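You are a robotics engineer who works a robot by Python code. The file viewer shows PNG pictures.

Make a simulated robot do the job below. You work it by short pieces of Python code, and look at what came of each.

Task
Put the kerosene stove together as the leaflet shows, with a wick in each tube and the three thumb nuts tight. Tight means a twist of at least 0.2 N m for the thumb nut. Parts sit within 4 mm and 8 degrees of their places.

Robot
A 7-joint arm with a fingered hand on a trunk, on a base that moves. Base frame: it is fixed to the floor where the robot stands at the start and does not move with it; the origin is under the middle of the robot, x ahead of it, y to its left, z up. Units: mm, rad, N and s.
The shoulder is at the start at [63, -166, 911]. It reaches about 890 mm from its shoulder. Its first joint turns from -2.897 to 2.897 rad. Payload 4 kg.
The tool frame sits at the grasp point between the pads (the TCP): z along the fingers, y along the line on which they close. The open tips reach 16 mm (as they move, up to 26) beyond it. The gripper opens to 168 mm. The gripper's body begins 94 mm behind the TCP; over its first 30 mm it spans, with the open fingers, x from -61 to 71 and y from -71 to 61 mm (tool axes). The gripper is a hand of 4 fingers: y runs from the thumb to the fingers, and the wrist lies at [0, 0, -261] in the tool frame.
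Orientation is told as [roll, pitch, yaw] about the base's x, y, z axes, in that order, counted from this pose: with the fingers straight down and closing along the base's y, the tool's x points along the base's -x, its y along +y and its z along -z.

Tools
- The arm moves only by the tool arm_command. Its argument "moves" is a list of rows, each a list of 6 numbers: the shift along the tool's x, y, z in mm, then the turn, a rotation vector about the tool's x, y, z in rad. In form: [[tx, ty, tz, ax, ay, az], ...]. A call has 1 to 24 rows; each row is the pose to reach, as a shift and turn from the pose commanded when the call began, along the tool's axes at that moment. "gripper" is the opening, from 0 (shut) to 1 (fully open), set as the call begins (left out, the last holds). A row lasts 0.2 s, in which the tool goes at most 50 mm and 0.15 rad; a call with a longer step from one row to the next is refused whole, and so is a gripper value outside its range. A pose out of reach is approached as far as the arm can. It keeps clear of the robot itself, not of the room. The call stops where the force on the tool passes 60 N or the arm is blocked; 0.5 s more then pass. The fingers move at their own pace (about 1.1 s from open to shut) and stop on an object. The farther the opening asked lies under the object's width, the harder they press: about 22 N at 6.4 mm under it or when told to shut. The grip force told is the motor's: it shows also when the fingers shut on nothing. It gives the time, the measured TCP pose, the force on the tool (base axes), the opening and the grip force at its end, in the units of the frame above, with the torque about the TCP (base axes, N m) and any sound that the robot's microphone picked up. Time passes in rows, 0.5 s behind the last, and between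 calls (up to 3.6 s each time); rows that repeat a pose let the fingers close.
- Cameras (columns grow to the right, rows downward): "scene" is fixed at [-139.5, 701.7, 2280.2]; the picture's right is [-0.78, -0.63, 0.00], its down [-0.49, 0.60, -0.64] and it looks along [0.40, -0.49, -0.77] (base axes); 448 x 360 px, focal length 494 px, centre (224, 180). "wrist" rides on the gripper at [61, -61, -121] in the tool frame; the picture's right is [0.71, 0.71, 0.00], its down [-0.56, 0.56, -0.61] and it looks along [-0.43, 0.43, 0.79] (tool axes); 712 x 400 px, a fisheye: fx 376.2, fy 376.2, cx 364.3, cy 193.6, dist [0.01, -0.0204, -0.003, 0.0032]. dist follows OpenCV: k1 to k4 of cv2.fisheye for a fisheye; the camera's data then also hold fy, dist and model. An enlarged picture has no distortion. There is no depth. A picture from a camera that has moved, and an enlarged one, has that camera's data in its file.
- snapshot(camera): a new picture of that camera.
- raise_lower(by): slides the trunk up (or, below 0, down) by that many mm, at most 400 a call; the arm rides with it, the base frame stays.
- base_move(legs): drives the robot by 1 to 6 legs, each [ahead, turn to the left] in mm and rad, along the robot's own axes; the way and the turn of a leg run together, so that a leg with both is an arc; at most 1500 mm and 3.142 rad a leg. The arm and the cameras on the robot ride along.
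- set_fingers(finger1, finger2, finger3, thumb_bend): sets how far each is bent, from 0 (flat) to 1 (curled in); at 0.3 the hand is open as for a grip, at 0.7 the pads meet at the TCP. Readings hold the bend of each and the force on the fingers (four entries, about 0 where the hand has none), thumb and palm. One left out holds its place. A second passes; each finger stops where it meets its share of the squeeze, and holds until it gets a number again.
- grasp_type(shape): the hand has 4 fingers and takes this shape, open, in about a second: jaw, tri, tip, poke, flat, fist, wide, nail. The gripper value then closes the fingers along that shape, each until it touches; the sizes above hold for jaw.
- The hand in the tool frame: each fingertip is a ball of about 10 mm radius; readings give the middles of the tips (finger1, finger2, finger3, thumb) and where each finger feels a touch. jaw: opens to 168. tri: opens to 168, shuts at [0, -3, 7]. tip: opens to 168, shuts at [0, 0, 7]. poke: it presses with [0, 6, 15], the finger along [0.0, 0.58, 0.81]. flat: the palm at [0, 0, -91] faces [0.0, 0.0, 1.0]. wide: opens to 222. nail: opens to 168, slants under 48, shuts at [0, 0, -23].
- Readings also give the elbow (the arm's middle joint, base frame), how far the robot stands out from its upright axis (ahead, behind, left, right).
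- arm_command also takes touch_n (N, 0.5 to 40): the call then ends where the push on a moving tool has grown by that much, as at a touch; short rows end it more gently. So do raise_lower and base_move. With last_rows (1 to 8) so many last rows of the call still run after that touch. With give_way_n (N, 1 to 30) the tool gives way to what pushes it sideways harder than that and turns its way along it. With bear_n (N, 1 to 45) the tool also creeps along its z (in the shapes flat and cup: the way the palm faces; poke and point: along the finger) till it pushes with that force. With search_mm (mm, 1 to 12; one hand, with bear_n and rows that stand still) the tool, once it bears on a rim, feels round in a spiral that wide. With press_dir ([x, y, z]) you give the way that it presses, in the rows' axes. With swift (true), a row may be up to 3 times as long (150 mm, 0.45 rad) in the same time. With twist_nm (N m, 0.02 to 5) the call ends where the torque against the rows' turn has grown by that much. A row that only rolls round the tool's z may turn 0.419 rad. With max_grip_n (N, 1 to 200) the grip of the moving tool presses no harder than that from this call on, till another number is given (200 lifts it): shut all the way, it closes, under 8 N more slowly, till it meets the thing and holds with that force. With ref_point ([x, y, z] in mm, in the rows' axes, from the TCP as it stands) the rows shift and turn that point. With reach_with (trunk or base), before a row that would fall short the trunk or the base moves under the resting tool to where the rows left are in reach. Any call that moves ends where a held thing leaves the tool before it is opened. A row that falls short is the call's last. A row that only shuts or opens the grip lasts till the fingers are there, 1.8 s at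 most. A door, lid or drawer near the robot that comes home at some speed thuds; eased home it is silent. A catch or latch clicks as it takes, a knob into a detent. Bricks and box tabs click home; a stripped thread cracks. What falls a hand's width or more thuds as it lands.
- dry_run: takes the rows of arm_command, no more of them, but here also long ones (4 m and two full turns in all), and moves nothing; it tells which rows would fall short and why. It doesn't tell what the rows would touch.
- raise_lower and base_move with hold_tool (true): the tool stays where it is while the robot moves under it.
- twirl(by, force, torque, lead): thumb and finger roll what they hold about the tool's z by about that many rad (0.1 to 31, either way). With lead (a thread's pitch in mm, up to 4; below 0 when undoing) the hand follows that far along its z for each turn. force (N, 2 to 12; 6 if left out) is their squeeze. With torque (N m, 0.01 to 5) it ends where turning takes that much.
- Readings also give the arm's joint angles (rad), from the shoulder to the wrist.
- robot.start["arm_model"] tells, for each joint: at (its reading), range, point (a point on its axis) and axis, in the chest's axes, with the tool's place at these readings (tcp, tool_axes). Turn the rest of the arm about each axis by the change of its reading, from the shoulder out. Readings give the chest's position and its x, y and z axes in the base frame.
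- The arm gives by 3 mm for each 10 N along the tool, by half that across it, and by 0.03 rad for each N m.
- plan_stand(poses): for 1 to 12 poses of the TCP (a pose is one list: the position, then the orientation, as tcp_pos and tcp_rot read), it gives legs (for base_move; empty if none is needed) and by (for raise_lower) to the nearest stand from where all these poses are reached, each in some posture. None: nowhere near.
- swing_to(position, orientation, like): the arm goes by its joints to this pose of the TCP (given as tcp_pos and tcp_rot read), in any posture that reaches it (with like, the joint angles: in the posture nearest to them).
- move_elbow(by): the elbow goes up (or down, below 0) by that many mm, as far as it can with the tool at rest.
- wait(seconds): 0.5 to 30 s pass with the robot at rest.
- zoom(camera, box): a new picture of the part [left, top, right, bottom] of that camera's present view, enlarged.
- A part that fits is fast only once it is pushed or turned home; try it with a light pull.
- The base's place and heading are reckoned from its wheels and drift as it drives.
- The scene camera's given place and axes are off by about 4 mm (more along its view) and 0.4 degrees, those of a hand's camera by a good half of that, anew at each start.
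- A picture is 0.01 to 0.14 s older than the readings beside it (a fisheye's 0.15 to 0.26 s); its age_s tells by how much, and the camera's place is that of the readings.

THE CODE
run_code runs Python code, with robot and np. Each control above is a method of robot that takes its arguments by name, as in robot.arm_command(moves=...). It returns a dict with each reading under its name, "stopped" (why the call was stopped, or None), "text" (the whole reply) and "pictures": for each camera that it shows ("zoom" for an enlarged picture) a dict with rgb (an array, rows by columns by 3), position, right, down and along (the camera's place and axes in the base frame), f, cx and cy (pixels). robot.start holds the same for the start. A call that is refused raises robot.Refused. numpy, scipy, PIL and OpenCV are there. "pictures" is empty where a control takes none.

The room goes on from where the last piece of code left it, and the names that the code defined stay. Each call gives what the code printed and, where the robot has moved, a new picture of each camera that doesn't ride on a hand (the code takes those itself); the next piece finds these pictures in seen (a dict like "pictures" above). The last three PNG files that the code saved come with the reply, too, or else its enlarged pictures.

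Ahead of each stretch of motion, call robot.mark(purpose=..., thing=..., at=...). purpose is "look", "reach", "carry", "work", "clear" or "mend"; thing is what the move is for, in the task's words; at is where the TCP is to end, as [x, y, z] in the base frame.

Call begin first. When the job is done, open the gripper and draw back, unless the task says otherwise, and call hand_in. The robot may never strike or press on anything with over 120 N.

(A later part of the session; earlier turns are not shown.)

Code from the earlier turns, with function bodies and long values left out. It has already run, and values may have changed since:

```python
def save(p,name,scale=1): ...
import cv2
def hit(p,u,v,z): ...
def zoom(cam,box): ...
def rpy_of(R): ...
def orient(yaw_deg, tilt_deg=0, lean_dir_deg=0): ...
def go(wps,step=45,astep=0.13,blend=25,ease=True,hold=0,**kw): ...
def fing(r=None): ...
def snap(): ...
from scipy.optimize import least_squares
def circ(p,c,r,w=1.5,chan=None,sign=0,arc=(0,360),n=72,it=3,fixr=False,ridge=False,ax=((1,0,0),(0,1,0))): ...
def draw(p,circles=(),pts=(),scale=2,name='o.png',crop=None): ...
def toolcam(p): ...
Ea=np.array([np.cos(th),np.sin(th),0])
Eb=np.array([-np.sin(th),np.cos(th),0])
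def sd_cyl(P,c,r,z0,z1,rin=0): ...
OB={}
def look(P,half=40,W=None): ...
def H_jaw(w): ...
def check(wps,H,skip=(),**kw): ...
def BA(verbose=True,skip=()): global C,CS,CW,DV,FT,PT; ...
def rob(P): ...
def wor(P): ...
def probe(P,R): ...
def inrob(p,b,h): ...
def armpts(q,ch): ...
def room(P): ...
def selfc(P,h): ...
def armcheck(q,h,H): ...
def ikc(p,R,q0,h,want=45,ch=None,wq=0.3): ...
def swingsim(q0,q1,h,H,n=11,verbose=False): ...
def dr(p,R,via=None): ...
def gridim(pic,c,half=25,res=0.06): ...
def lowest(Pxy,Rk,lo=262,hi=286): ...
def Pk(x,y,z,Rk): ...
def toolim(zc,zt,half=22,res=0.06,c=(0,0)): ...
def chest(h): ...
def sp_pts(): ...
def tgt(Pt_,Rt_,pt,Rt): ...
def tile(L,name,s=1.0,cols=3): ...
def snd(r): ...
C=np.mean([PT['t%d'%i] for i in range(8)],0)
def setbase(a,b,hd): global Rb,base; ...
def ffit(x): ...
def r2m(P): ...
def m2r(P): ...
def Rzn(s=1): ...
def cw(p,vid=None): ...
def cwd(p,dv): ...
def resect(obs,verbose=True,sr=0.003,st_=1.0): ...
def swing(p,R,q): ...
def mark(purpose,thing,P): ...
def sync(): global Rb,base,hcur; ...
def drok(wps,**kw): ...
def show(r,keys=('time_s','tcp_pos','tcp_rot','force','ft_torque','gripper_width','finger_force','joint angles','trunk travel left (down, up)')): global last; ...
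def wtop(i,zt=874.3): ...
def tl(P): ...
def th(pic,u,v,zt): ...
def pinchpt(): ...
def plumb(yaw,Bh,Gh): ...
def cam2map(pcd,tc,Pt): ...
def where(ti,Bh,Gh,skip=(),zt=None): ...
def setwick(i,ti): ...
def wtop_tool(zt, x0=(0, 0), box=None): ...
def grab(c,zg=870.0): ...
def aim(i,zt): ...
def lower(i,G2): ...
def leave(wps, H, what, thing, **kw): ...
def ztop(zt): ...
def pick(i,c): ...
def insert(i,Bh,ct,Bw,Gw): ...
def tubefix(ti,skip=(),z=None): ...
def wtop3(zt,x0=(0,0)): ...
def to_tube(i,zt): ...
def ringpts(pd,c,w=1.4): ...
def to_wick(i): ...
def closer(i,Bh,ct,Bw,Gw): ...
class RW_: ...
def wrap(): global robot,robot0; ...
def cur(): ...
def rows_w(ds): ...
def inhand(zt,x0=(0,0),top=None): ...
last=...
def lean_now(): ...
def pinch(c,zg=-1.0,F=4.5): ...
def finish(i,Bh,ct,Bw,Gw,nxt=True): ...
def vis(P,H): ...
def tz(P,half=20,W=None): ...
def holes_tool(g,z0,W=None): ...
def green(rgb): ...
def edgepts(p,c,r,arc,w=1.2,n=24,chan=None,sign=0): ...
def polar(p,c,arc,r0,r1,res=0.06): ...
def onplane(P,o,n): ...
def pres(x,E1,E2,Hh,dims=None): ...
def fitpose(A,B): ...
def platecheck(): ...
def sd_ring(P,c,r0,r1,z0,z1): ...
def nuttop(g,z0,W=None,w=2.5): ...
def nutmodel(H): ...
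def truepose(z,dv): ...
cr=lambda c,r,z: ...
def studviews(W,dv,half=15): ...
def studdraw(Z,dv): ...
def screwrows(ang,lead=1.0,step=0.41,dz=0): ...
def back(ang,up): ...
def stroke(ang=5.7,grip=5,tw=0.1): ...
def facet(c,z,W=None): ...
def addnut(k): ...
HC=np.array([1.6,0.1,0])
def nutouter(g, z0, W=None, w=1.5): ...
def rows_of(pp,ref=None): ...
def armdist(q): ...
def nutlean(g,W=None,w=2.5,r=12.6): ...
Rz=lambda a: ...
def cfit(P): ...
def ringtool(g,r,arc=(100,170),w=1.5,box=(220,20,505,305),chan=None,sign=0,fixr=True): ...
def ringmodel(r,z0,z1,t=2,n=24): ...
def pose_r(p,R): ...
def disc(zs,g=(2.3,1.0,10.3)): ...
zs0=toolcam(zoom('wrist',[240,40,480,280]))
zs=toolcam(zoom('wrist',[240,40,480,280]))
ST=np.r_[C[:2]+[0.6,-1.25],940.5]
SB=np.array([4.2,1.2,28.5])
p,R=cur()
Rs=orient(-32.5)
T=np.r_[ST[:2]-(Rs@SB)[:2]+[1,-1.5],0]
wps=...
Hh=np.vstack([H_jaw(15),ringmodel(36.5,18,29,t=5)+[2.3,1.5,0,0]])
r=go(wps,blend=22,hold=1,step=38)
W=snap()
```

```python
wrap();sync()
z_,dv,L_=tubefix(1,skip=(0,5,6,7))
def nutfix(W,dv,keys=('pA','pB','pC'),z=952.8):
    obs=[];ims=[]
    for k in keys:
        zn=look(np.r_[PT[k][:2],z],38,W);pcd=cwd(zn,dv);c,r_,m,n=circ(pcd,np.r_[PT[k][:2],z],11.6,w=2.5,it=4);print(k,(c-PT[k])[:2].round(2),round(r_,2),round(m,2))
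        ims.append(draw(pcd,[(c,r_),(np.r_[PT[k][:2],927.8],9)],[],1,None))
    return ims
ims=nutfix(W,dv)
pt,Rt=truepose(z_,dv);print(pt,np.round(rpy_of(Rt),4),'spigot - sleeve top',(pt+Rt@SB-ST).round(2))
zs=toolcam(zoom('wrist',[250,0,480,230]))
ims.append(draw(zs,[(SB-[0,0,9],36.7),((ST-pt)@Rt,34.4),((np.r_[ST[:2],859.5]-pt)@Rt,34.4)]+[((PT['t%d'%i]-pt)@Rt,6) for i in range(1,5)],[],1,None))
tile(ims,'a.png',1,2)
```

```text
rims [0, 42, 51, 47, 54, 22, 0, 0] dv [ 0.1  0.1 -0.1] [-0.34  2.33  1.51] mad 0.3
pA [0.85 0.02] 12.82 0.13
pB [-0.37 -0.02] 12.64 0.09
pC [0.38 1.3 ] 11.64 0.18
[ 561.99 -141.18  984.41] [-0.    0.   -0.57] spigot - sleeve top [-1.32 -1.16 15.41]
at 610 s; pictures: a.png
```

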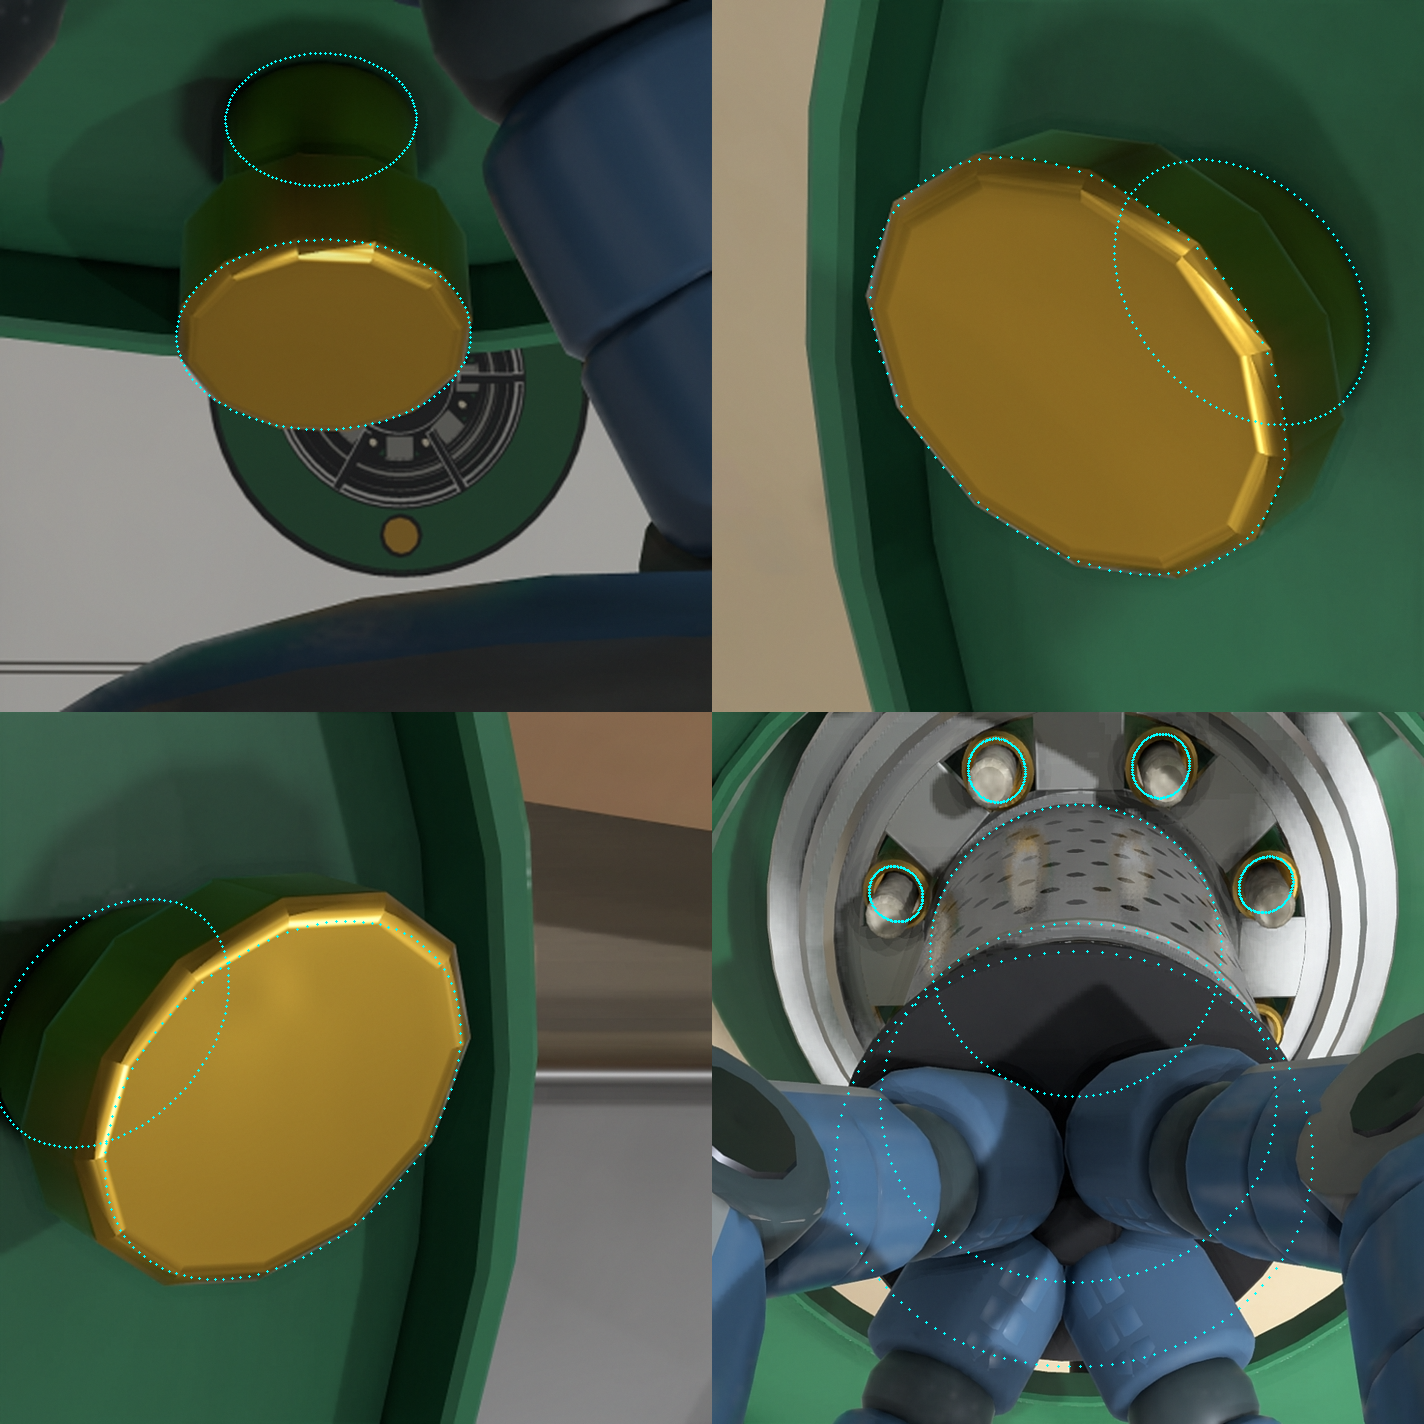

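```python
wrap()
c=np.array([1.2,1.2,0])
r=robot.arm_command(moves=rows_w([c+[0,0,-d] for d in (3,7,11)]+[c+[0,0,-11]]));show(r)
z_,dv,L_=tubefix(1,skip=(0,5,6,7));pt,Rt=truepose(z_,dv);e=pt+Rt@SB-ST;print('spigot - sleeve top',e.round(2))
assert np.linalg.norm(e[:2])<2
c=np.r_[-e[:2],0]
r=robot.arm_command(moves=rows_w([c+[0,0,-d] for d in [e[2]*0.5]+[e[2]+k for k in(0,1.5,3,4.5,6,7.5,9)]]),touch_n=2.5);show(r);fing();print(r['text'].split('\n')[-1])
z_,dv,L_=tubefix(1,skip=(0,5,6,7));pt,Rt=truepose(z_,dv);e=pt+Rt@SB-ST;print('spigot - sleeve top',e.round(2))
zs=toolcam(zoom('wrist',[250,0,480,230]))
tile([draw(zs,[(SB-[0,0,9],36.7),((ST-pt)@Rt,34.4),((np.r_[ST[:2],859.5]-pt)@Rt,34.4)],[],1,None)],'a.png',1.4)
```

```text
stopped: None | time_s=611.1 tcp_po=[562.3, -139.4, 971.6] tcp_ro=[-0.004, 0.002, -0.565] force=[-0.1, 0.8, -0.2] ft_tor=[0.01, 0.01, 0.03] grippe=8.2 finger=6.9 joint =[0.646, -1.513, -0.278, 2.454, -0.003, 0.967, 0.094] trunk =[-586.0, 4.0]
rims [7, 41, 52, 42, 50, 20, 0, 0] dv [ 0.   0.1 -0.2] [-0.27  1.47  0.92] mad 0.31
spigot - sleeve top [0.56 1.05 4.52]
stopped: stopped in row 7: the force on the tool changed by as much a | time_s=613.1 tcp_po=[562.4, -139.5, 963.4] tcp_ro=[-0.002, 0.002, -0.565] force=[0.1, -0.6, 0.0] ft_tor=[0.01, 0.02, 0.01] grippe=7.4 finger=7.0 joint =[0.646, -1.511, -0.264, 2.477, -0.005, 0.93, 0.093] trunk =[-588.0, 2.0]
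{'gripper_width': 7.4, 'finger_force': 7.0, 'shape': 'jaw', 'bend': [0.67, 0.67, 0.69, 0.69], 'finger forces': [6.6, 9.6, 5.8, 0.0, 6.5, 0.0], 'fingertips': [[16.7, 0.4, 7.4], [-0.1, 14.9, 6.9], [-12.7, 0.4, 5.8], [-0.1, -12.4, 6.4]], 'touch': [[10.3, 0.8, 7.0], [2.1, 9.3, 8.0], [-4.7, 0.9, 6.1], [0.7, -5.7, 7.7]]}
stopped in row 7: the force on the tool changed by as much as was asked; the commanded pose now lies on the row's line, as far along as the tool got
rims [0, 43, 51, 46, 46, 17, 0, 0] dv [ 0.2  0.1 -0.6] [-2.13  2.26  1.65] mad 0.3
spigot - sleeve top [ 0.16 -0.71 -3.87]
at 613 s; pictures: scene, a.png
```

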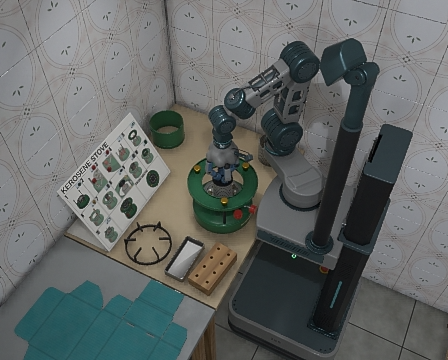

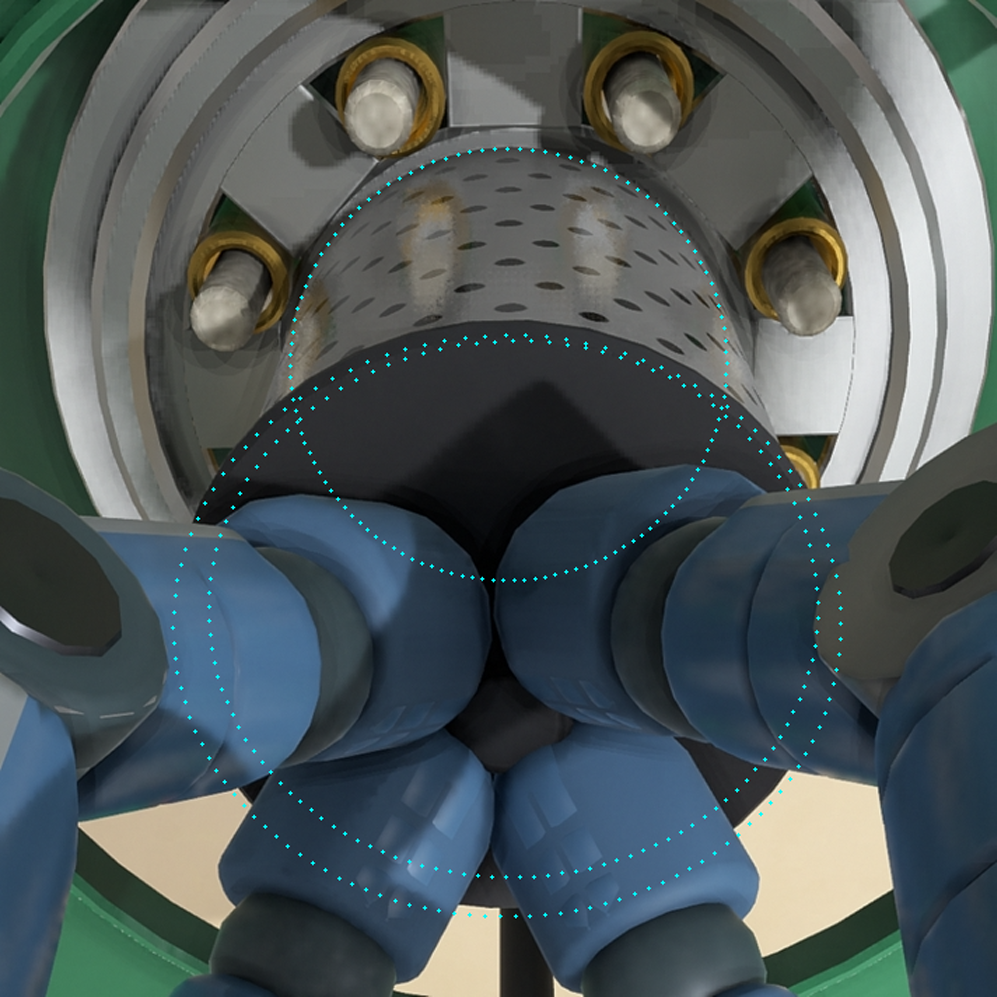

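```python
wrap()
p,R=cur();mark('clear','flame spreader',p+[0,0,34])
r=robot.arm_command(moves=[[0.]*6],gripper=30/168);show(r)
r=robot.arm_command(moves=rows_w([[0,0,d] for d in (10,26,34,34)]),gripper=134/168);show(r)
W=snap();z_,dv,L_=tubefix(1,skip=(0,5,6,7));zz_=zoom('wrist',[250,0,480,230]);pcd=cwd(zz_,dv)
tile([draw(pcd,[(np.r_[ST[:2],944.5],36.7),(np.r_[ST[:2],958.5],7),(np.r_[C[:2],859.5],59.5)],[],1,None),cv2.resize(zoom('scene',[190,160,255,212])['rgb'],None,fx=1.5,fy=1.5)],'a.png',1.3,2)
```

```text
stopped: None | time_s=614.4 tcp_po=[562.4, -139.5, 963.2] tcp_ro=[-0.004, 0.002, -0.565] force=[-1.0, -0.7, 0.5] ft_tor=[0.0, -0.03, -0.02] grippe=31.7 finger=0.0 joint =[0.644, -1.511, -0.264, 2.477, -0.003, 0.93, 0.093] trunk =[-588.0, 2.0]
stopped: None | time_s=615.5 tcp_po=[562.8, -140.2, 997.4] tcp_ro=[-0.004, 0.002, -0.565] force=[0.1, -0.6, -0.5] ft_tor=[-0.01, 0.02, 0.01] grippe=134.3 finger=0.0 joint =[0.648, -1.511, -0.328, 2.4, -0.005, 1.073, 0.093] trunk =[-588.0, 2.0]
rims [0, 42, 32, 23, 55, 18, 0, 0] dv [ 0.1  0.  -0.3] [-0.99  1.62  1.24] mad 0.31
at 616 s; pictures: scene, a.png
```

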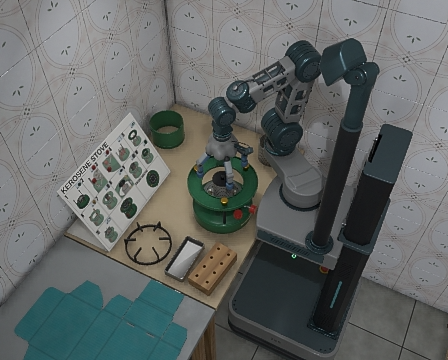

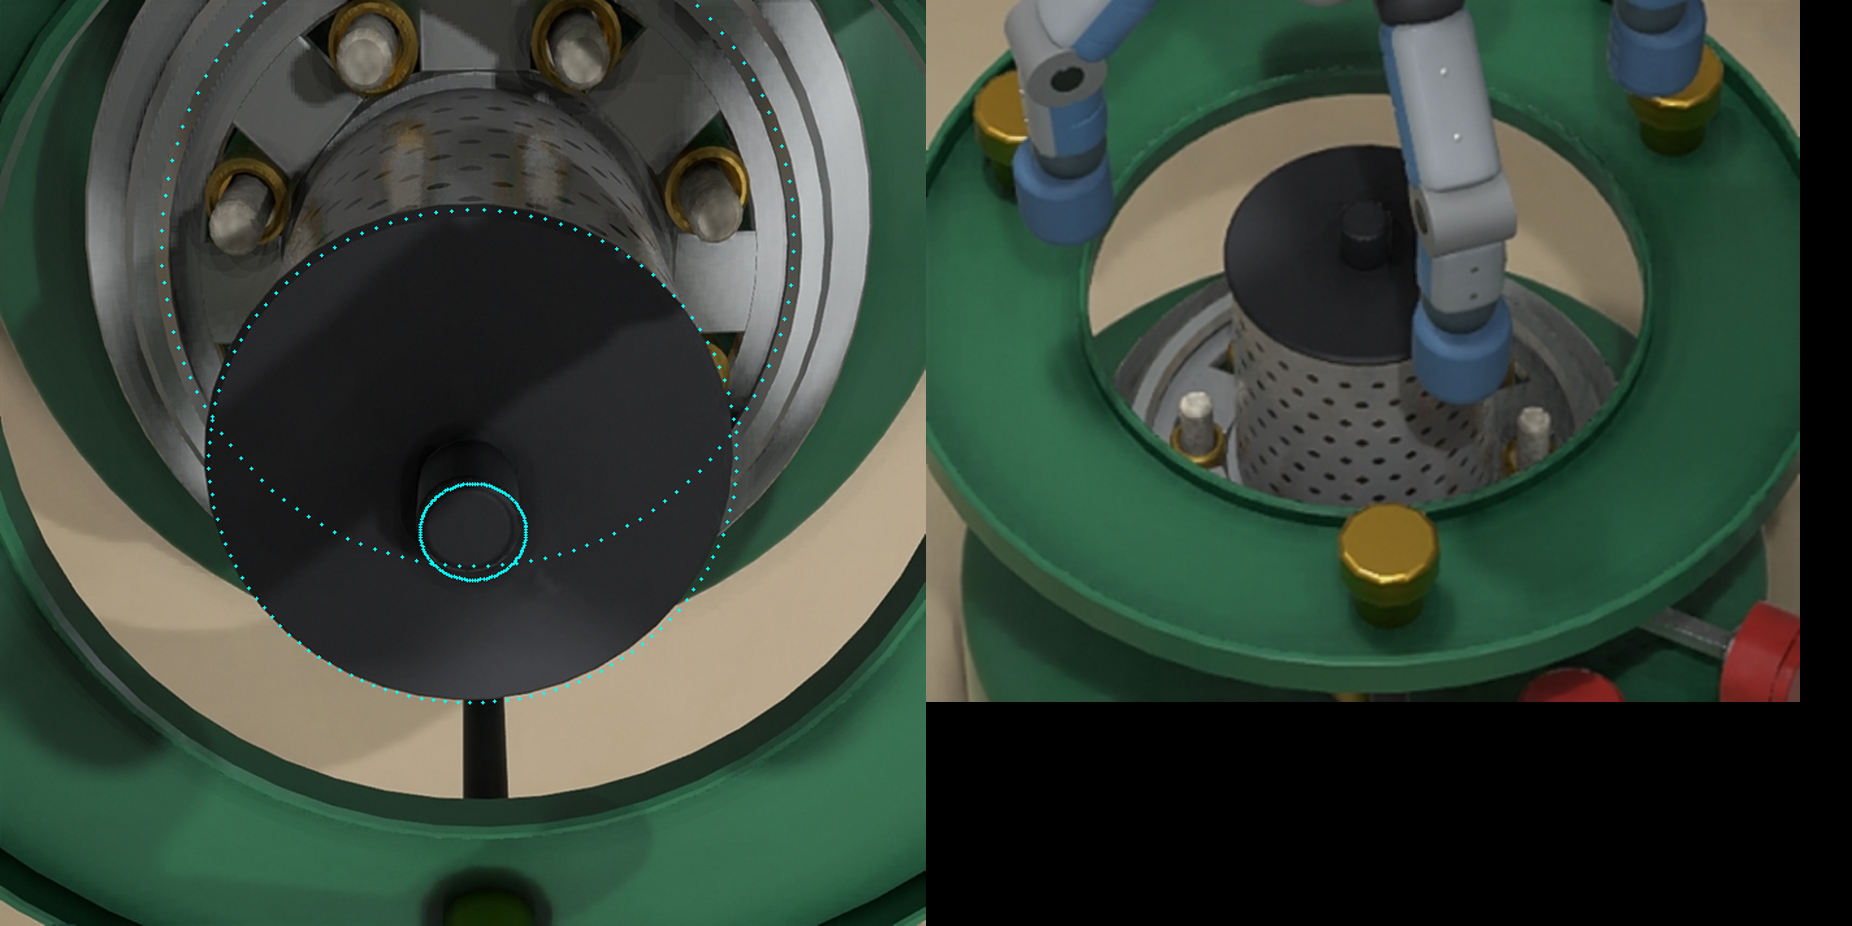

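```python
wrap();sync()
OB['sleeveI']=lambda P:np.minimum(sd_cyl(P,C,38,858,945),sd_cyl(P,C,9,940,959))
SO=np.array([581.4,-477.1,0]);OB['outer']=lambda P:sd_cyl(P,SO,59.5,760,841);Rn=orient(-32.5);T=SO-np.r_[(Rn@HC)[:2],0]+[2.5,-3.5,0]
wps=[(np.array([650,-290,998.]),Rn),(np.array([625,-430,940.]),Rn),(T+[0,0,905],Rn),(T+[0,0,875],Rn)]
check(wps+[(T+[0,0,843],Rn)],H_jaw(141),blend=25);drok(wps+[(T+[0,0,843],Rn)],blend=25)
mark('reach','outer sleeve',T+[0,0,843])
r=go(wps,blend=25,hold=1,step=40);print(r['elbow']);armdist(np.array(last['joint angles']))
W=snap();save(W,'a.png',2)
```

```text
[('outer', (3.6, [585.0, -482.0, 843.0])), ('wallR', (25.7, [585.0, -481.0, 884.0])), ('NpB', (27.5, [574.0, -158.0, 997.0])), ('NpA', (28.4, [592.0, -189.0, 998.0])), ('plate', (36.7, [643.0, -327.0, 983.0]))]
stopped: None | time_s=618.5 tcp_po=[583.2, -479.1, 872.7] tcp_ro=[0.005, -0.001, -0.563] force=[0.4, 0.6, -0.3] ft_tor=[0.0, -0.03, 0.0] grippe=134.6 finger=0.1 joint =[1.749, -1.335, 0.171, 2.393, -0.005, 0.574, -1.19] trunk =[-588.0, 2.0]
[399.1, -447.3, 1355.3]
[(43, 'wallR', 23), (177, 'outer', 29), (188, 'table', 0), (195, 'plate', 0), (212, 'NpB', 0)] room 51.0
at 618 s; pictures: scene, a.png
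```

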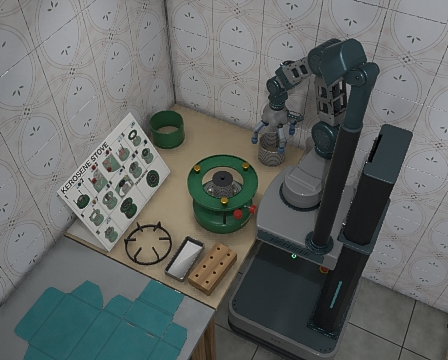

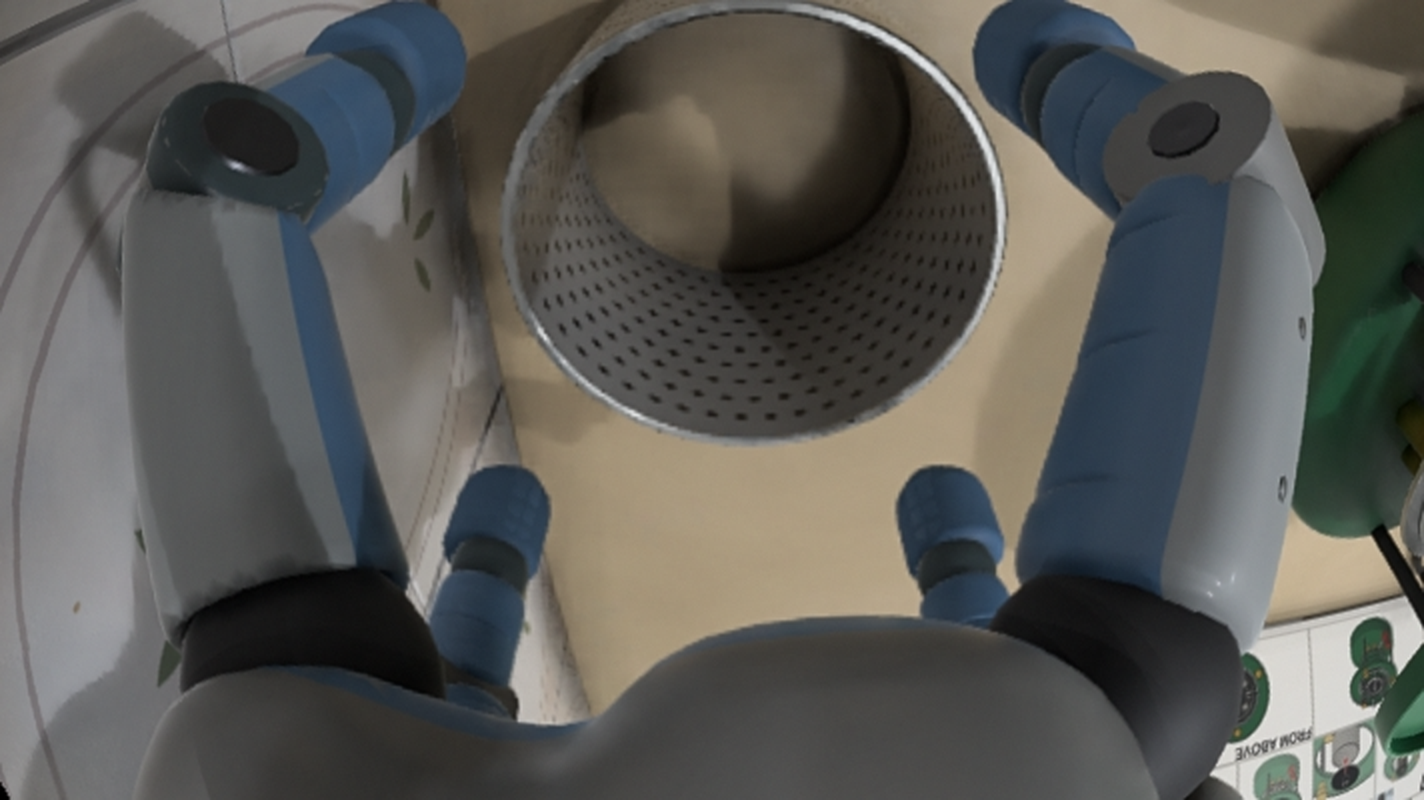

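```python
wrap()
tW=toolcam(W);zs=toolcam(zoom('wrist',[245,0,510,230]))
c,r_=cfit([hit(tW,u/2,v/2,113.4) for u,v in((582,120),(908,120),(742,271),(630,230),(860,215))]);cf,rf,m,n=circ(zs,c,r_,w=1.5,it=3,arc=(30,240));print('foot inner',cf.round(2),round(rf,2),round(m,2))
for z0 in (30,33,36):
    c,r_=cfit([hit(tW,u/2,v/2,z0) for u,v in((500,220),(1008,220),(755,446),(745,1))]);co,ro,m,n=circ(zs,c,r_,w=0.8,it=3,arc=(30,240))
    c,r_=cfit([hit(tW,u/2,v/2,z0+0.7) for u,v in((515,220),(993,220),(755,434),(745,14))]);ci,ri,m2,n=circ(zs,c,r_,w=0.8,it=3)
    print(z0,co.round(2),round(ro,2),round(m,2),'inner',ci.round(2),round(ri,2),round(m2,2))
    if z0==33: im=draw(zs,[(co,ro),(ci,ri),(cf,rf)],[],1,None)
tile([im],'a.png',1.4)
```

```text
foot inner [  9.11   0.65 113.4 ] 51.72 0.18
30 [ 9.68  2.26 30.  ] 57.22 0.06 inner [ 9.75  2.49 30.7 ] 54.62 0.06
33 [ 8.61  3.49 33.  ] 58.38 0.06 inner [ 8.69  3.72 33.7 ] 55.72 0.05
36 [ 7.55  4.71 36.  ] 59.54 0.06 inner [ 7.63  4.95 36.7 ] 56.83 0.05
at 618 s; pictures: a.png
```

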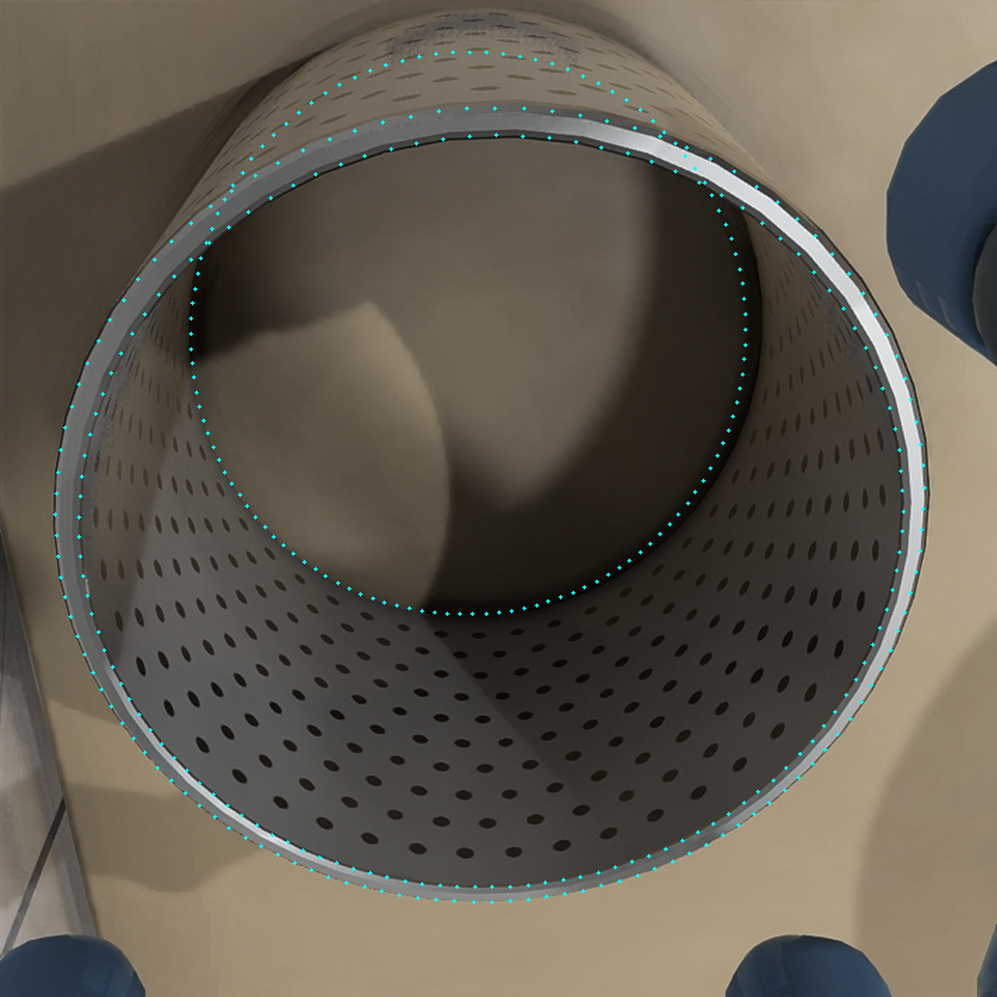

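```python
wrap()
d=np.array([8.4,1.75,24.])
rr=[[float(d[0]*min(1,2*s)),float(d[1]*min(1,2*s)),float(d[2]*s),0,0,0] for s in(0.25,0.55,0.85,1,1)]
z_before=last['tcp_pos'][2]
r=robot.arm_command(moves=rr);show(r)
W=snap();zs=toolcam(zoom('wrist',[200,0,520,300]))
def topfit(zs,g,r0,arcs=((112,158),(25,65),(205,245),(290,340)),w=2.0):
    for k in range(2):
        E=np.vstack([edgepts(zs,g,r0,a,w,16) for a in arcs])
        s=least_squares(lambda x:np.linalg.norm(E[:,:2]-x[:2],axis=1)-x[2],[*g[:2],r0],loss='cauchy',f_scale=0.15);g=np.r_[s.x[:2],g[2]];r0=s.x[2];w=0.7
    return g,r0,np.median(np.abs(s.fun))
tile([draw(zs,[((1.6,0.1,5),57),((1.6,0.1,89.4),57),((1.6,0.1,89.4),54.2)],[],1,None)],'a.png',1.6)
```

```text
stopped: None | time_s=619.8 tcp_po=[577.8, -474.7, 848.8] tcp_ro=[0.005, -0.001, -0.563] force=[0.8, 0.0, -0.8] ft_tor=[0.01, 0.0, -0.01] grippe=134.6 finger=0.1 joint =[1.792, -1.403, 0.262, 2.396, -0.005, 0.48, -1.166] trunk =[-588.0, 2.0]
at 620 s; pictures: scene, a.png
```

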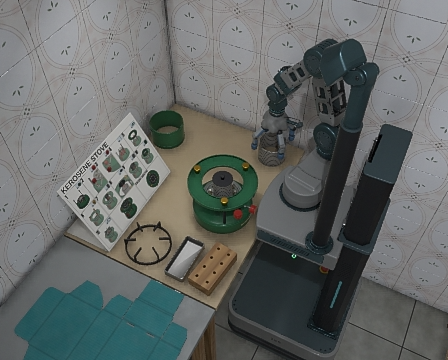

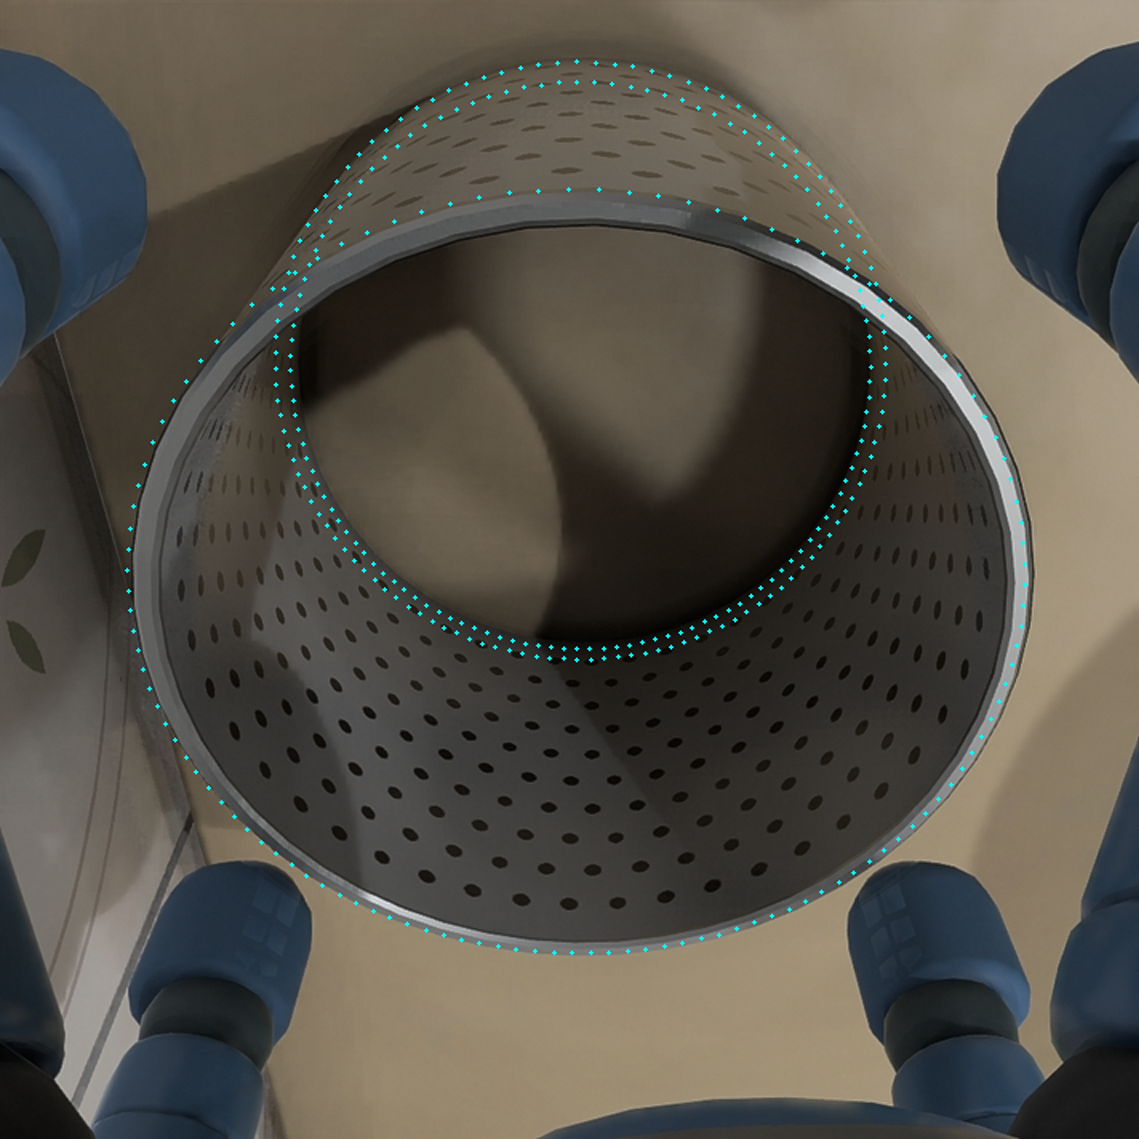

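```python
wrap()
r=robot.arm_command(moves=[[0.5,0.5,0.9,0,0,0]]*4,gripper=0,max_grip_n=7);show(r);fing()
zs0=toolcam(zoom('wrist',[200,0,520,300]))
mark('carry','outer sleeve',np.r_[C[:2],950])
assert min(r['finger forces'][i] for i in(0,1,2,4))>2
r=robot.arm_command(moves=rows_w([[0,0,d] for d in (3,8,15,15,15)]),max_grip_n=8);show(r);fing()
zs=toolcam(zoom('wrist',[200,0,520,300]))
tile([draw(z,[((1.6,0.1,4),57),((1.6,0.1,88.4),57),((1.6,0.1,88.4),53.8)],[],1,None) for z in(zs0,zs)],'a.png',1.3)
```

```text
stopped: None | time_s=621.0 tcp_po=[577.8, -473.5, 849.0] tcp_ro=[0.005, -0.001, -0.563] force=[-0.3, -0.5, 0.3] ft_tor=[0.02, 0.01, 0.0] grippe=111.5 finger=3.0 joint =[1.792, -1.405, 0.264, 2.4, -0.005, 0.475, -1.164] trunk =[-588.0, 2.0]
{'gripper_width': 111.5, 'finger_force': 3.0, 'shape': 'jaw', 'bend': [0.44, 0.43, 0.43, 0.44], 'finger forces': [0.8, 0.4, 0.9, 0.0, 0.2, 0.1], 'fingertips': [[65.8, 0.3, 6.9], [0.0, 65.3, 6.0], [-66.3, -0.7, 7.2], [0.1, -64.9, 7.4]], 'touch': [[55.8, 1.2, 6.9], None, [-56.8, -0.9, 6.7], None]}
Traceback (most recent call last):
  File "code325", line 5, in <module>
    assert min(r['finger forces'][i] for i in(0,1,2,4))>2
           ^^^^^^^^^^^^^^^^^^^^^^^^^^^^^^^^^^^^^^^^^^^^^^
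AssertionError
at 621 s; pictures: scene, 1750_zoom.png
```

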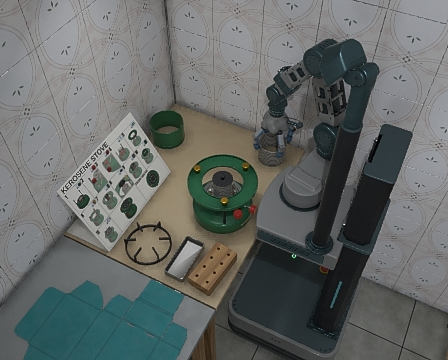

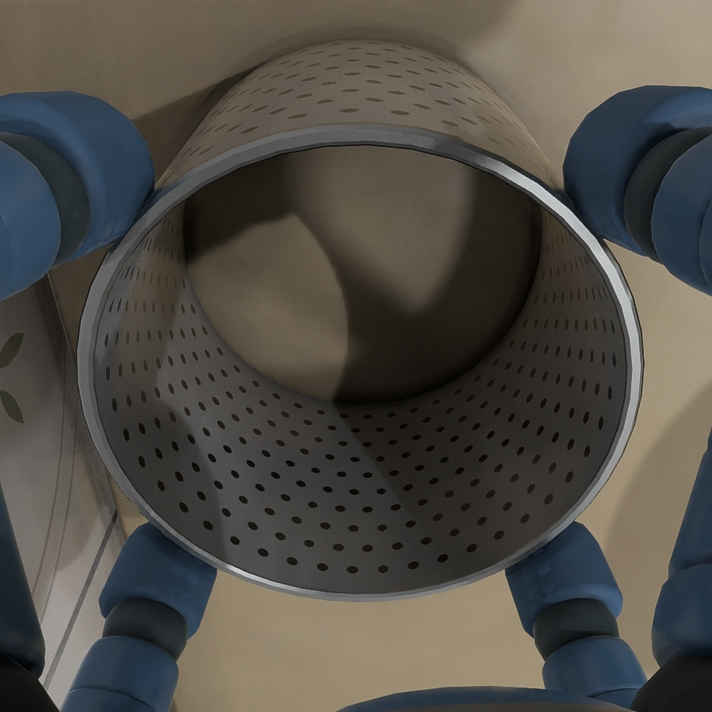

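```python
wrap()
zs0=toolcam(zoom('wrist',[200,0,520,300]))
r=robot.arm_command(moves=rows_w([[0,0,d] for d in (0,0,3,8,15,15,15)]),max_grip_n=8);show(r);fing()
zs=toolcam(zoom('wrist',[200,0,520,300]))
tile([draw(z,[((1.6,0.1,4),57),((1.6,0.1,88.4),57),((1.6,0.1,88.4),53.8)],[],1,None) for z in(zs0,zs)],'a.png',1.3)
```

```text
stopped: None | time_s=622.6 tcp_po=[579.4, -472.7, 862.7] tcp_ro=[0.005, -0.001, -0.563] force=[1.3, 0.3, -1.3] ft_tor=[0.01, 0.0, -0.02] grippe=108.8 finger=8.0 joint =[1.789, -1.405, 0.206, 2.398, -0.005, 0.534, -1.162] trunk =[-588.0, 2.0]
{'gripper_width': 108.8, 'finger_force': 8.0, 'shape': 'jaw', 'bend': [0.45, 0.44, 0.44, 0.44], 'finger forces': [6.9, 6.7, 6.4, 0.1, 6.9, 0.0], 'fingertips': [[63.3, 0.0, 7.5], [-0.2, 63.8, 7.5], [-64.5, 0.1, 7.0], [0.2, -62.8, 7.4]], 'touch': [[56.4, 0.6, 6.6], [-0.9, 56.5, 7.0], [-56.6, -1.1, 6.0], [0.6, -56.0, 6.6]]}
at 623 s; pictures: scene, a.png
```

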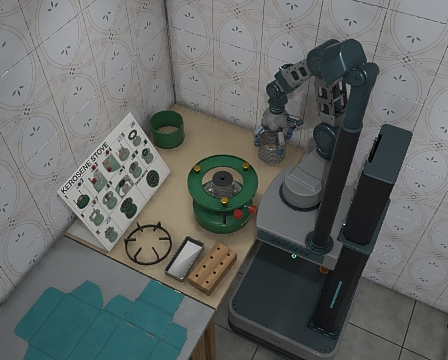

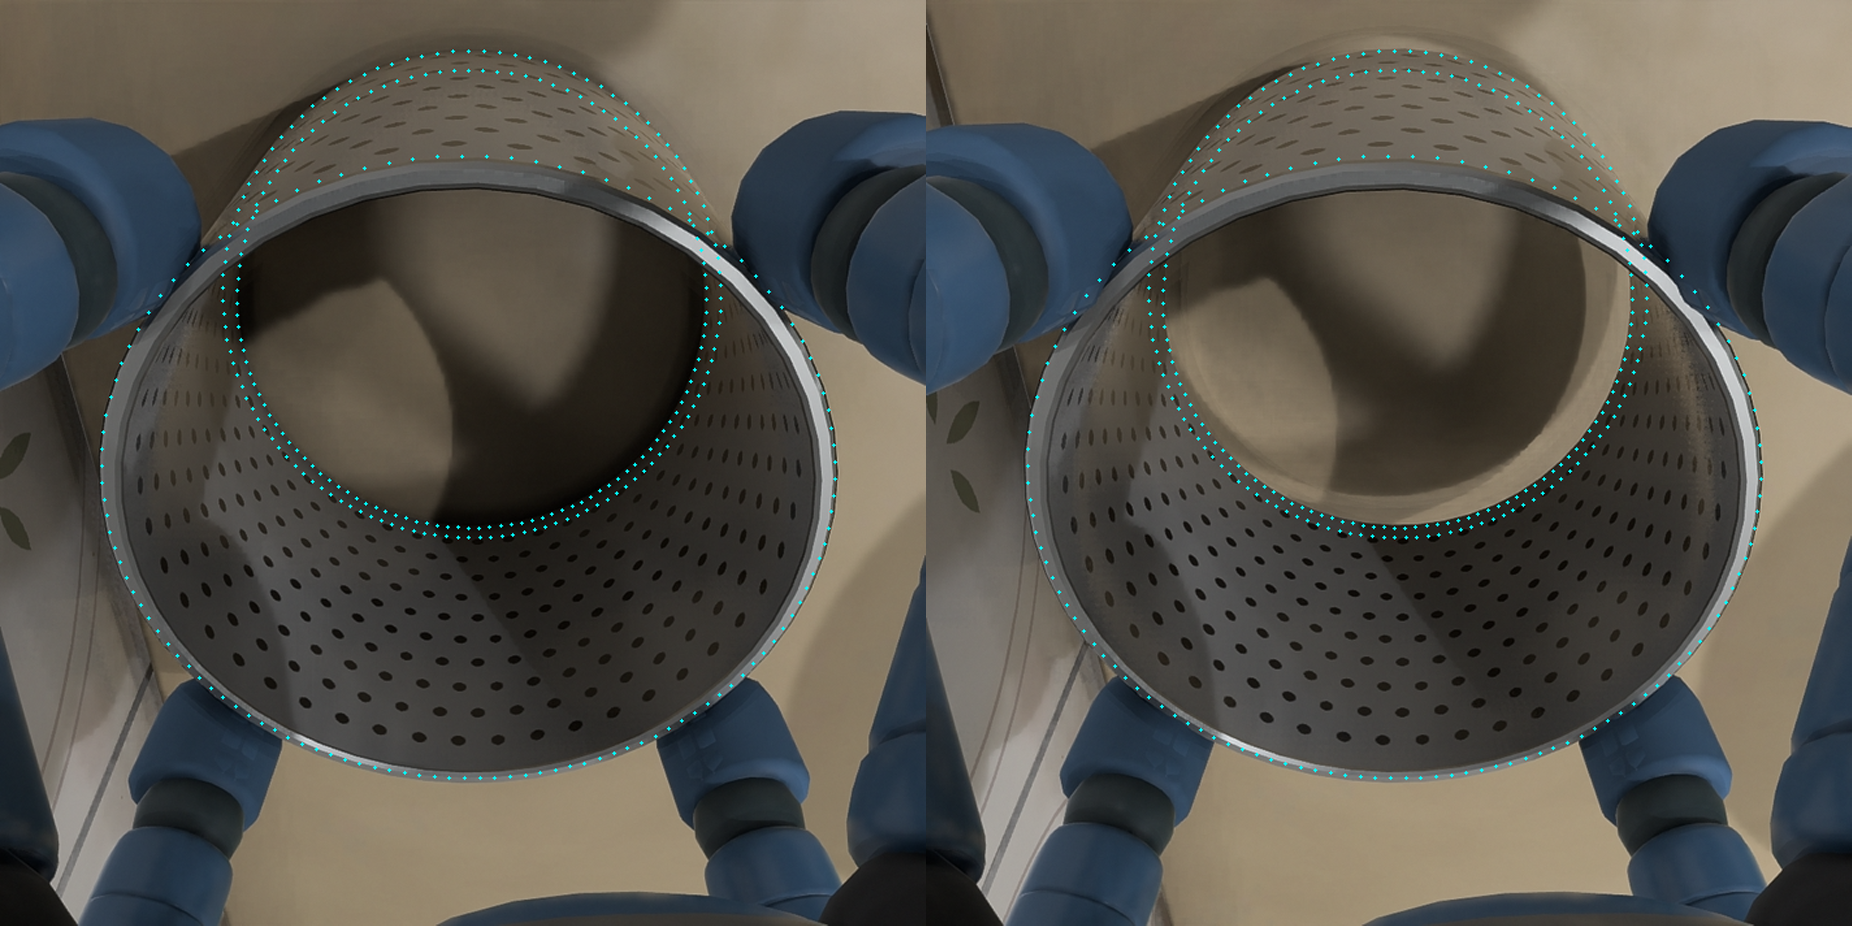

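```python
wrap();sync()
OB.pop('outer',None);SB=np.array([1.6,0.1,88.5])
p,R=cur();Rs=orient(-32.5);T=np.r_[C[:2]-(Rs@SB)[:2]+[1.3,-2.2],0]
wps=[(np.r_[p[:2]+[8,8],930],R),(np.array([640,-385,1050.]),R),(np.array([640,-280,1066.]),R),(T+[0,0,1066],Rs),(T+[0,0,978],Rs)]
Hh=np.vstack([H_jaw(114),ringmodel(57,3,88,n=60)])
drok(wps+[(T+[0,0,945],Rs)],blend=22);check(wps,Hh,blend=22,skip=('table',))
mark('carry','outer sleeve',T+[0,0,947])
r=go(wps,blend=22,hold=1,step=40);fing();print(r['elbow'])
W=snap();save(W,'a.png',2)
```

```text
[('sleeveI', (10.9, [562.0, -139.0, 1030.0])), ('NpB', (24.3, [600.0, -207.0, 1066.0])), ('wallR', (35.5, [582.0, -474.0, 869.0])), ('plate', (39.0, [640.0, -304.0, 1062.0]))]
stopped: None | time_s=626.4 tcp_po=[561.2, -137.3, 977.1] tcp_ro=[0.002, 0.0, -0.566] force=[0.9, 0.6, -0.5] ft_tor=[-0.01, -0.02, 0.02] grippe=108.3 finger=7.7 joint =[1.187, -2.004, 0.037, 2.112, -0.002, 0.99, 0.04] trunk =[-588.0, 2.0]
{'gripper_width': 108.3, 'finger_force': 7.7, 'shape': 'jaw', 'bend': [0.45, 0.44, 0.44, 0.45], 'finger forces': [6.7, 6.9, 6.4, 0.0, 6.8, 0.0], 'fingertips': [[63.3, 0.0, 7.5], [-0.2, 63.8, 7.5], [-64.5, 0.1, 7.0], [0.2, -62.8, 7.4]], 'touch': [[55.8, 0.4, 7.2], [-1.3, 57.7, 6.9], [-57.8, -0.8, 6.9], [0.1, -55.0, 7.0]]}
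[430.8, -364.0, 1366.5]
at 626 s; pictures: scene, a.png
```

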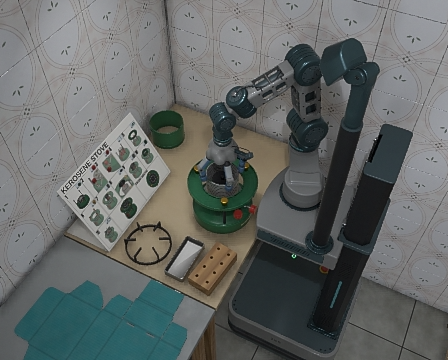

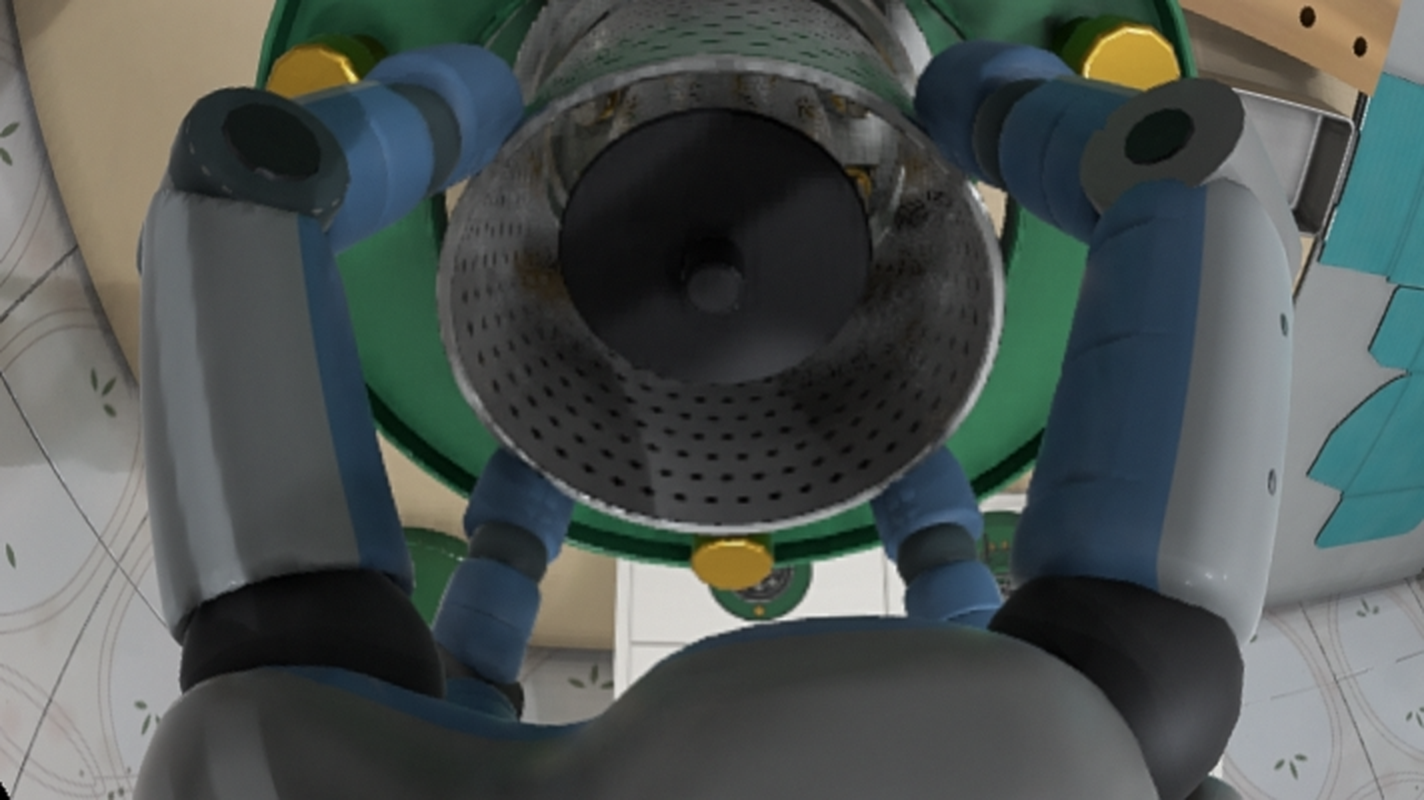

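```python
wrap()
KN=hit(pcd,467.5/1.3,527/1.3,957.5);print('knob',KN-C)
cD_,rD_,m,n=circ(pcd,np.r_[ST[:2],943.5],36.5,w=1.5,it=3,arc=(-70,100),fixr=True);print('disc',(cD_-C).round(2),m)
dvn=np.r_[0,0,0,-0.8,1.7,1.2]
ZN={k:look(np.r_[PT[k][:2],953],36,W) for k in('pA','pB','pC')};ZN['s']=look(np.r_[C[:2],947],85,W)
def feat(dv):
    return [draw(cwd(ZN[k],dv),[(np.r_[PT[k][:2],953.2],12.7)],[],1,None) for k in('pA','pB','pC')]+[draw(cwd(ZN['s'],dv),[(cD_,36.5),(KN,7)],[],1,None)]
tile(feat(dvn),'a.png',1,2)
```

```text
knob [ 0.38 -2.08 95.15]
disc [ 1.07 -1.79 81.15] 0.06619551532031664
at 626 s; pictures: a.png
```

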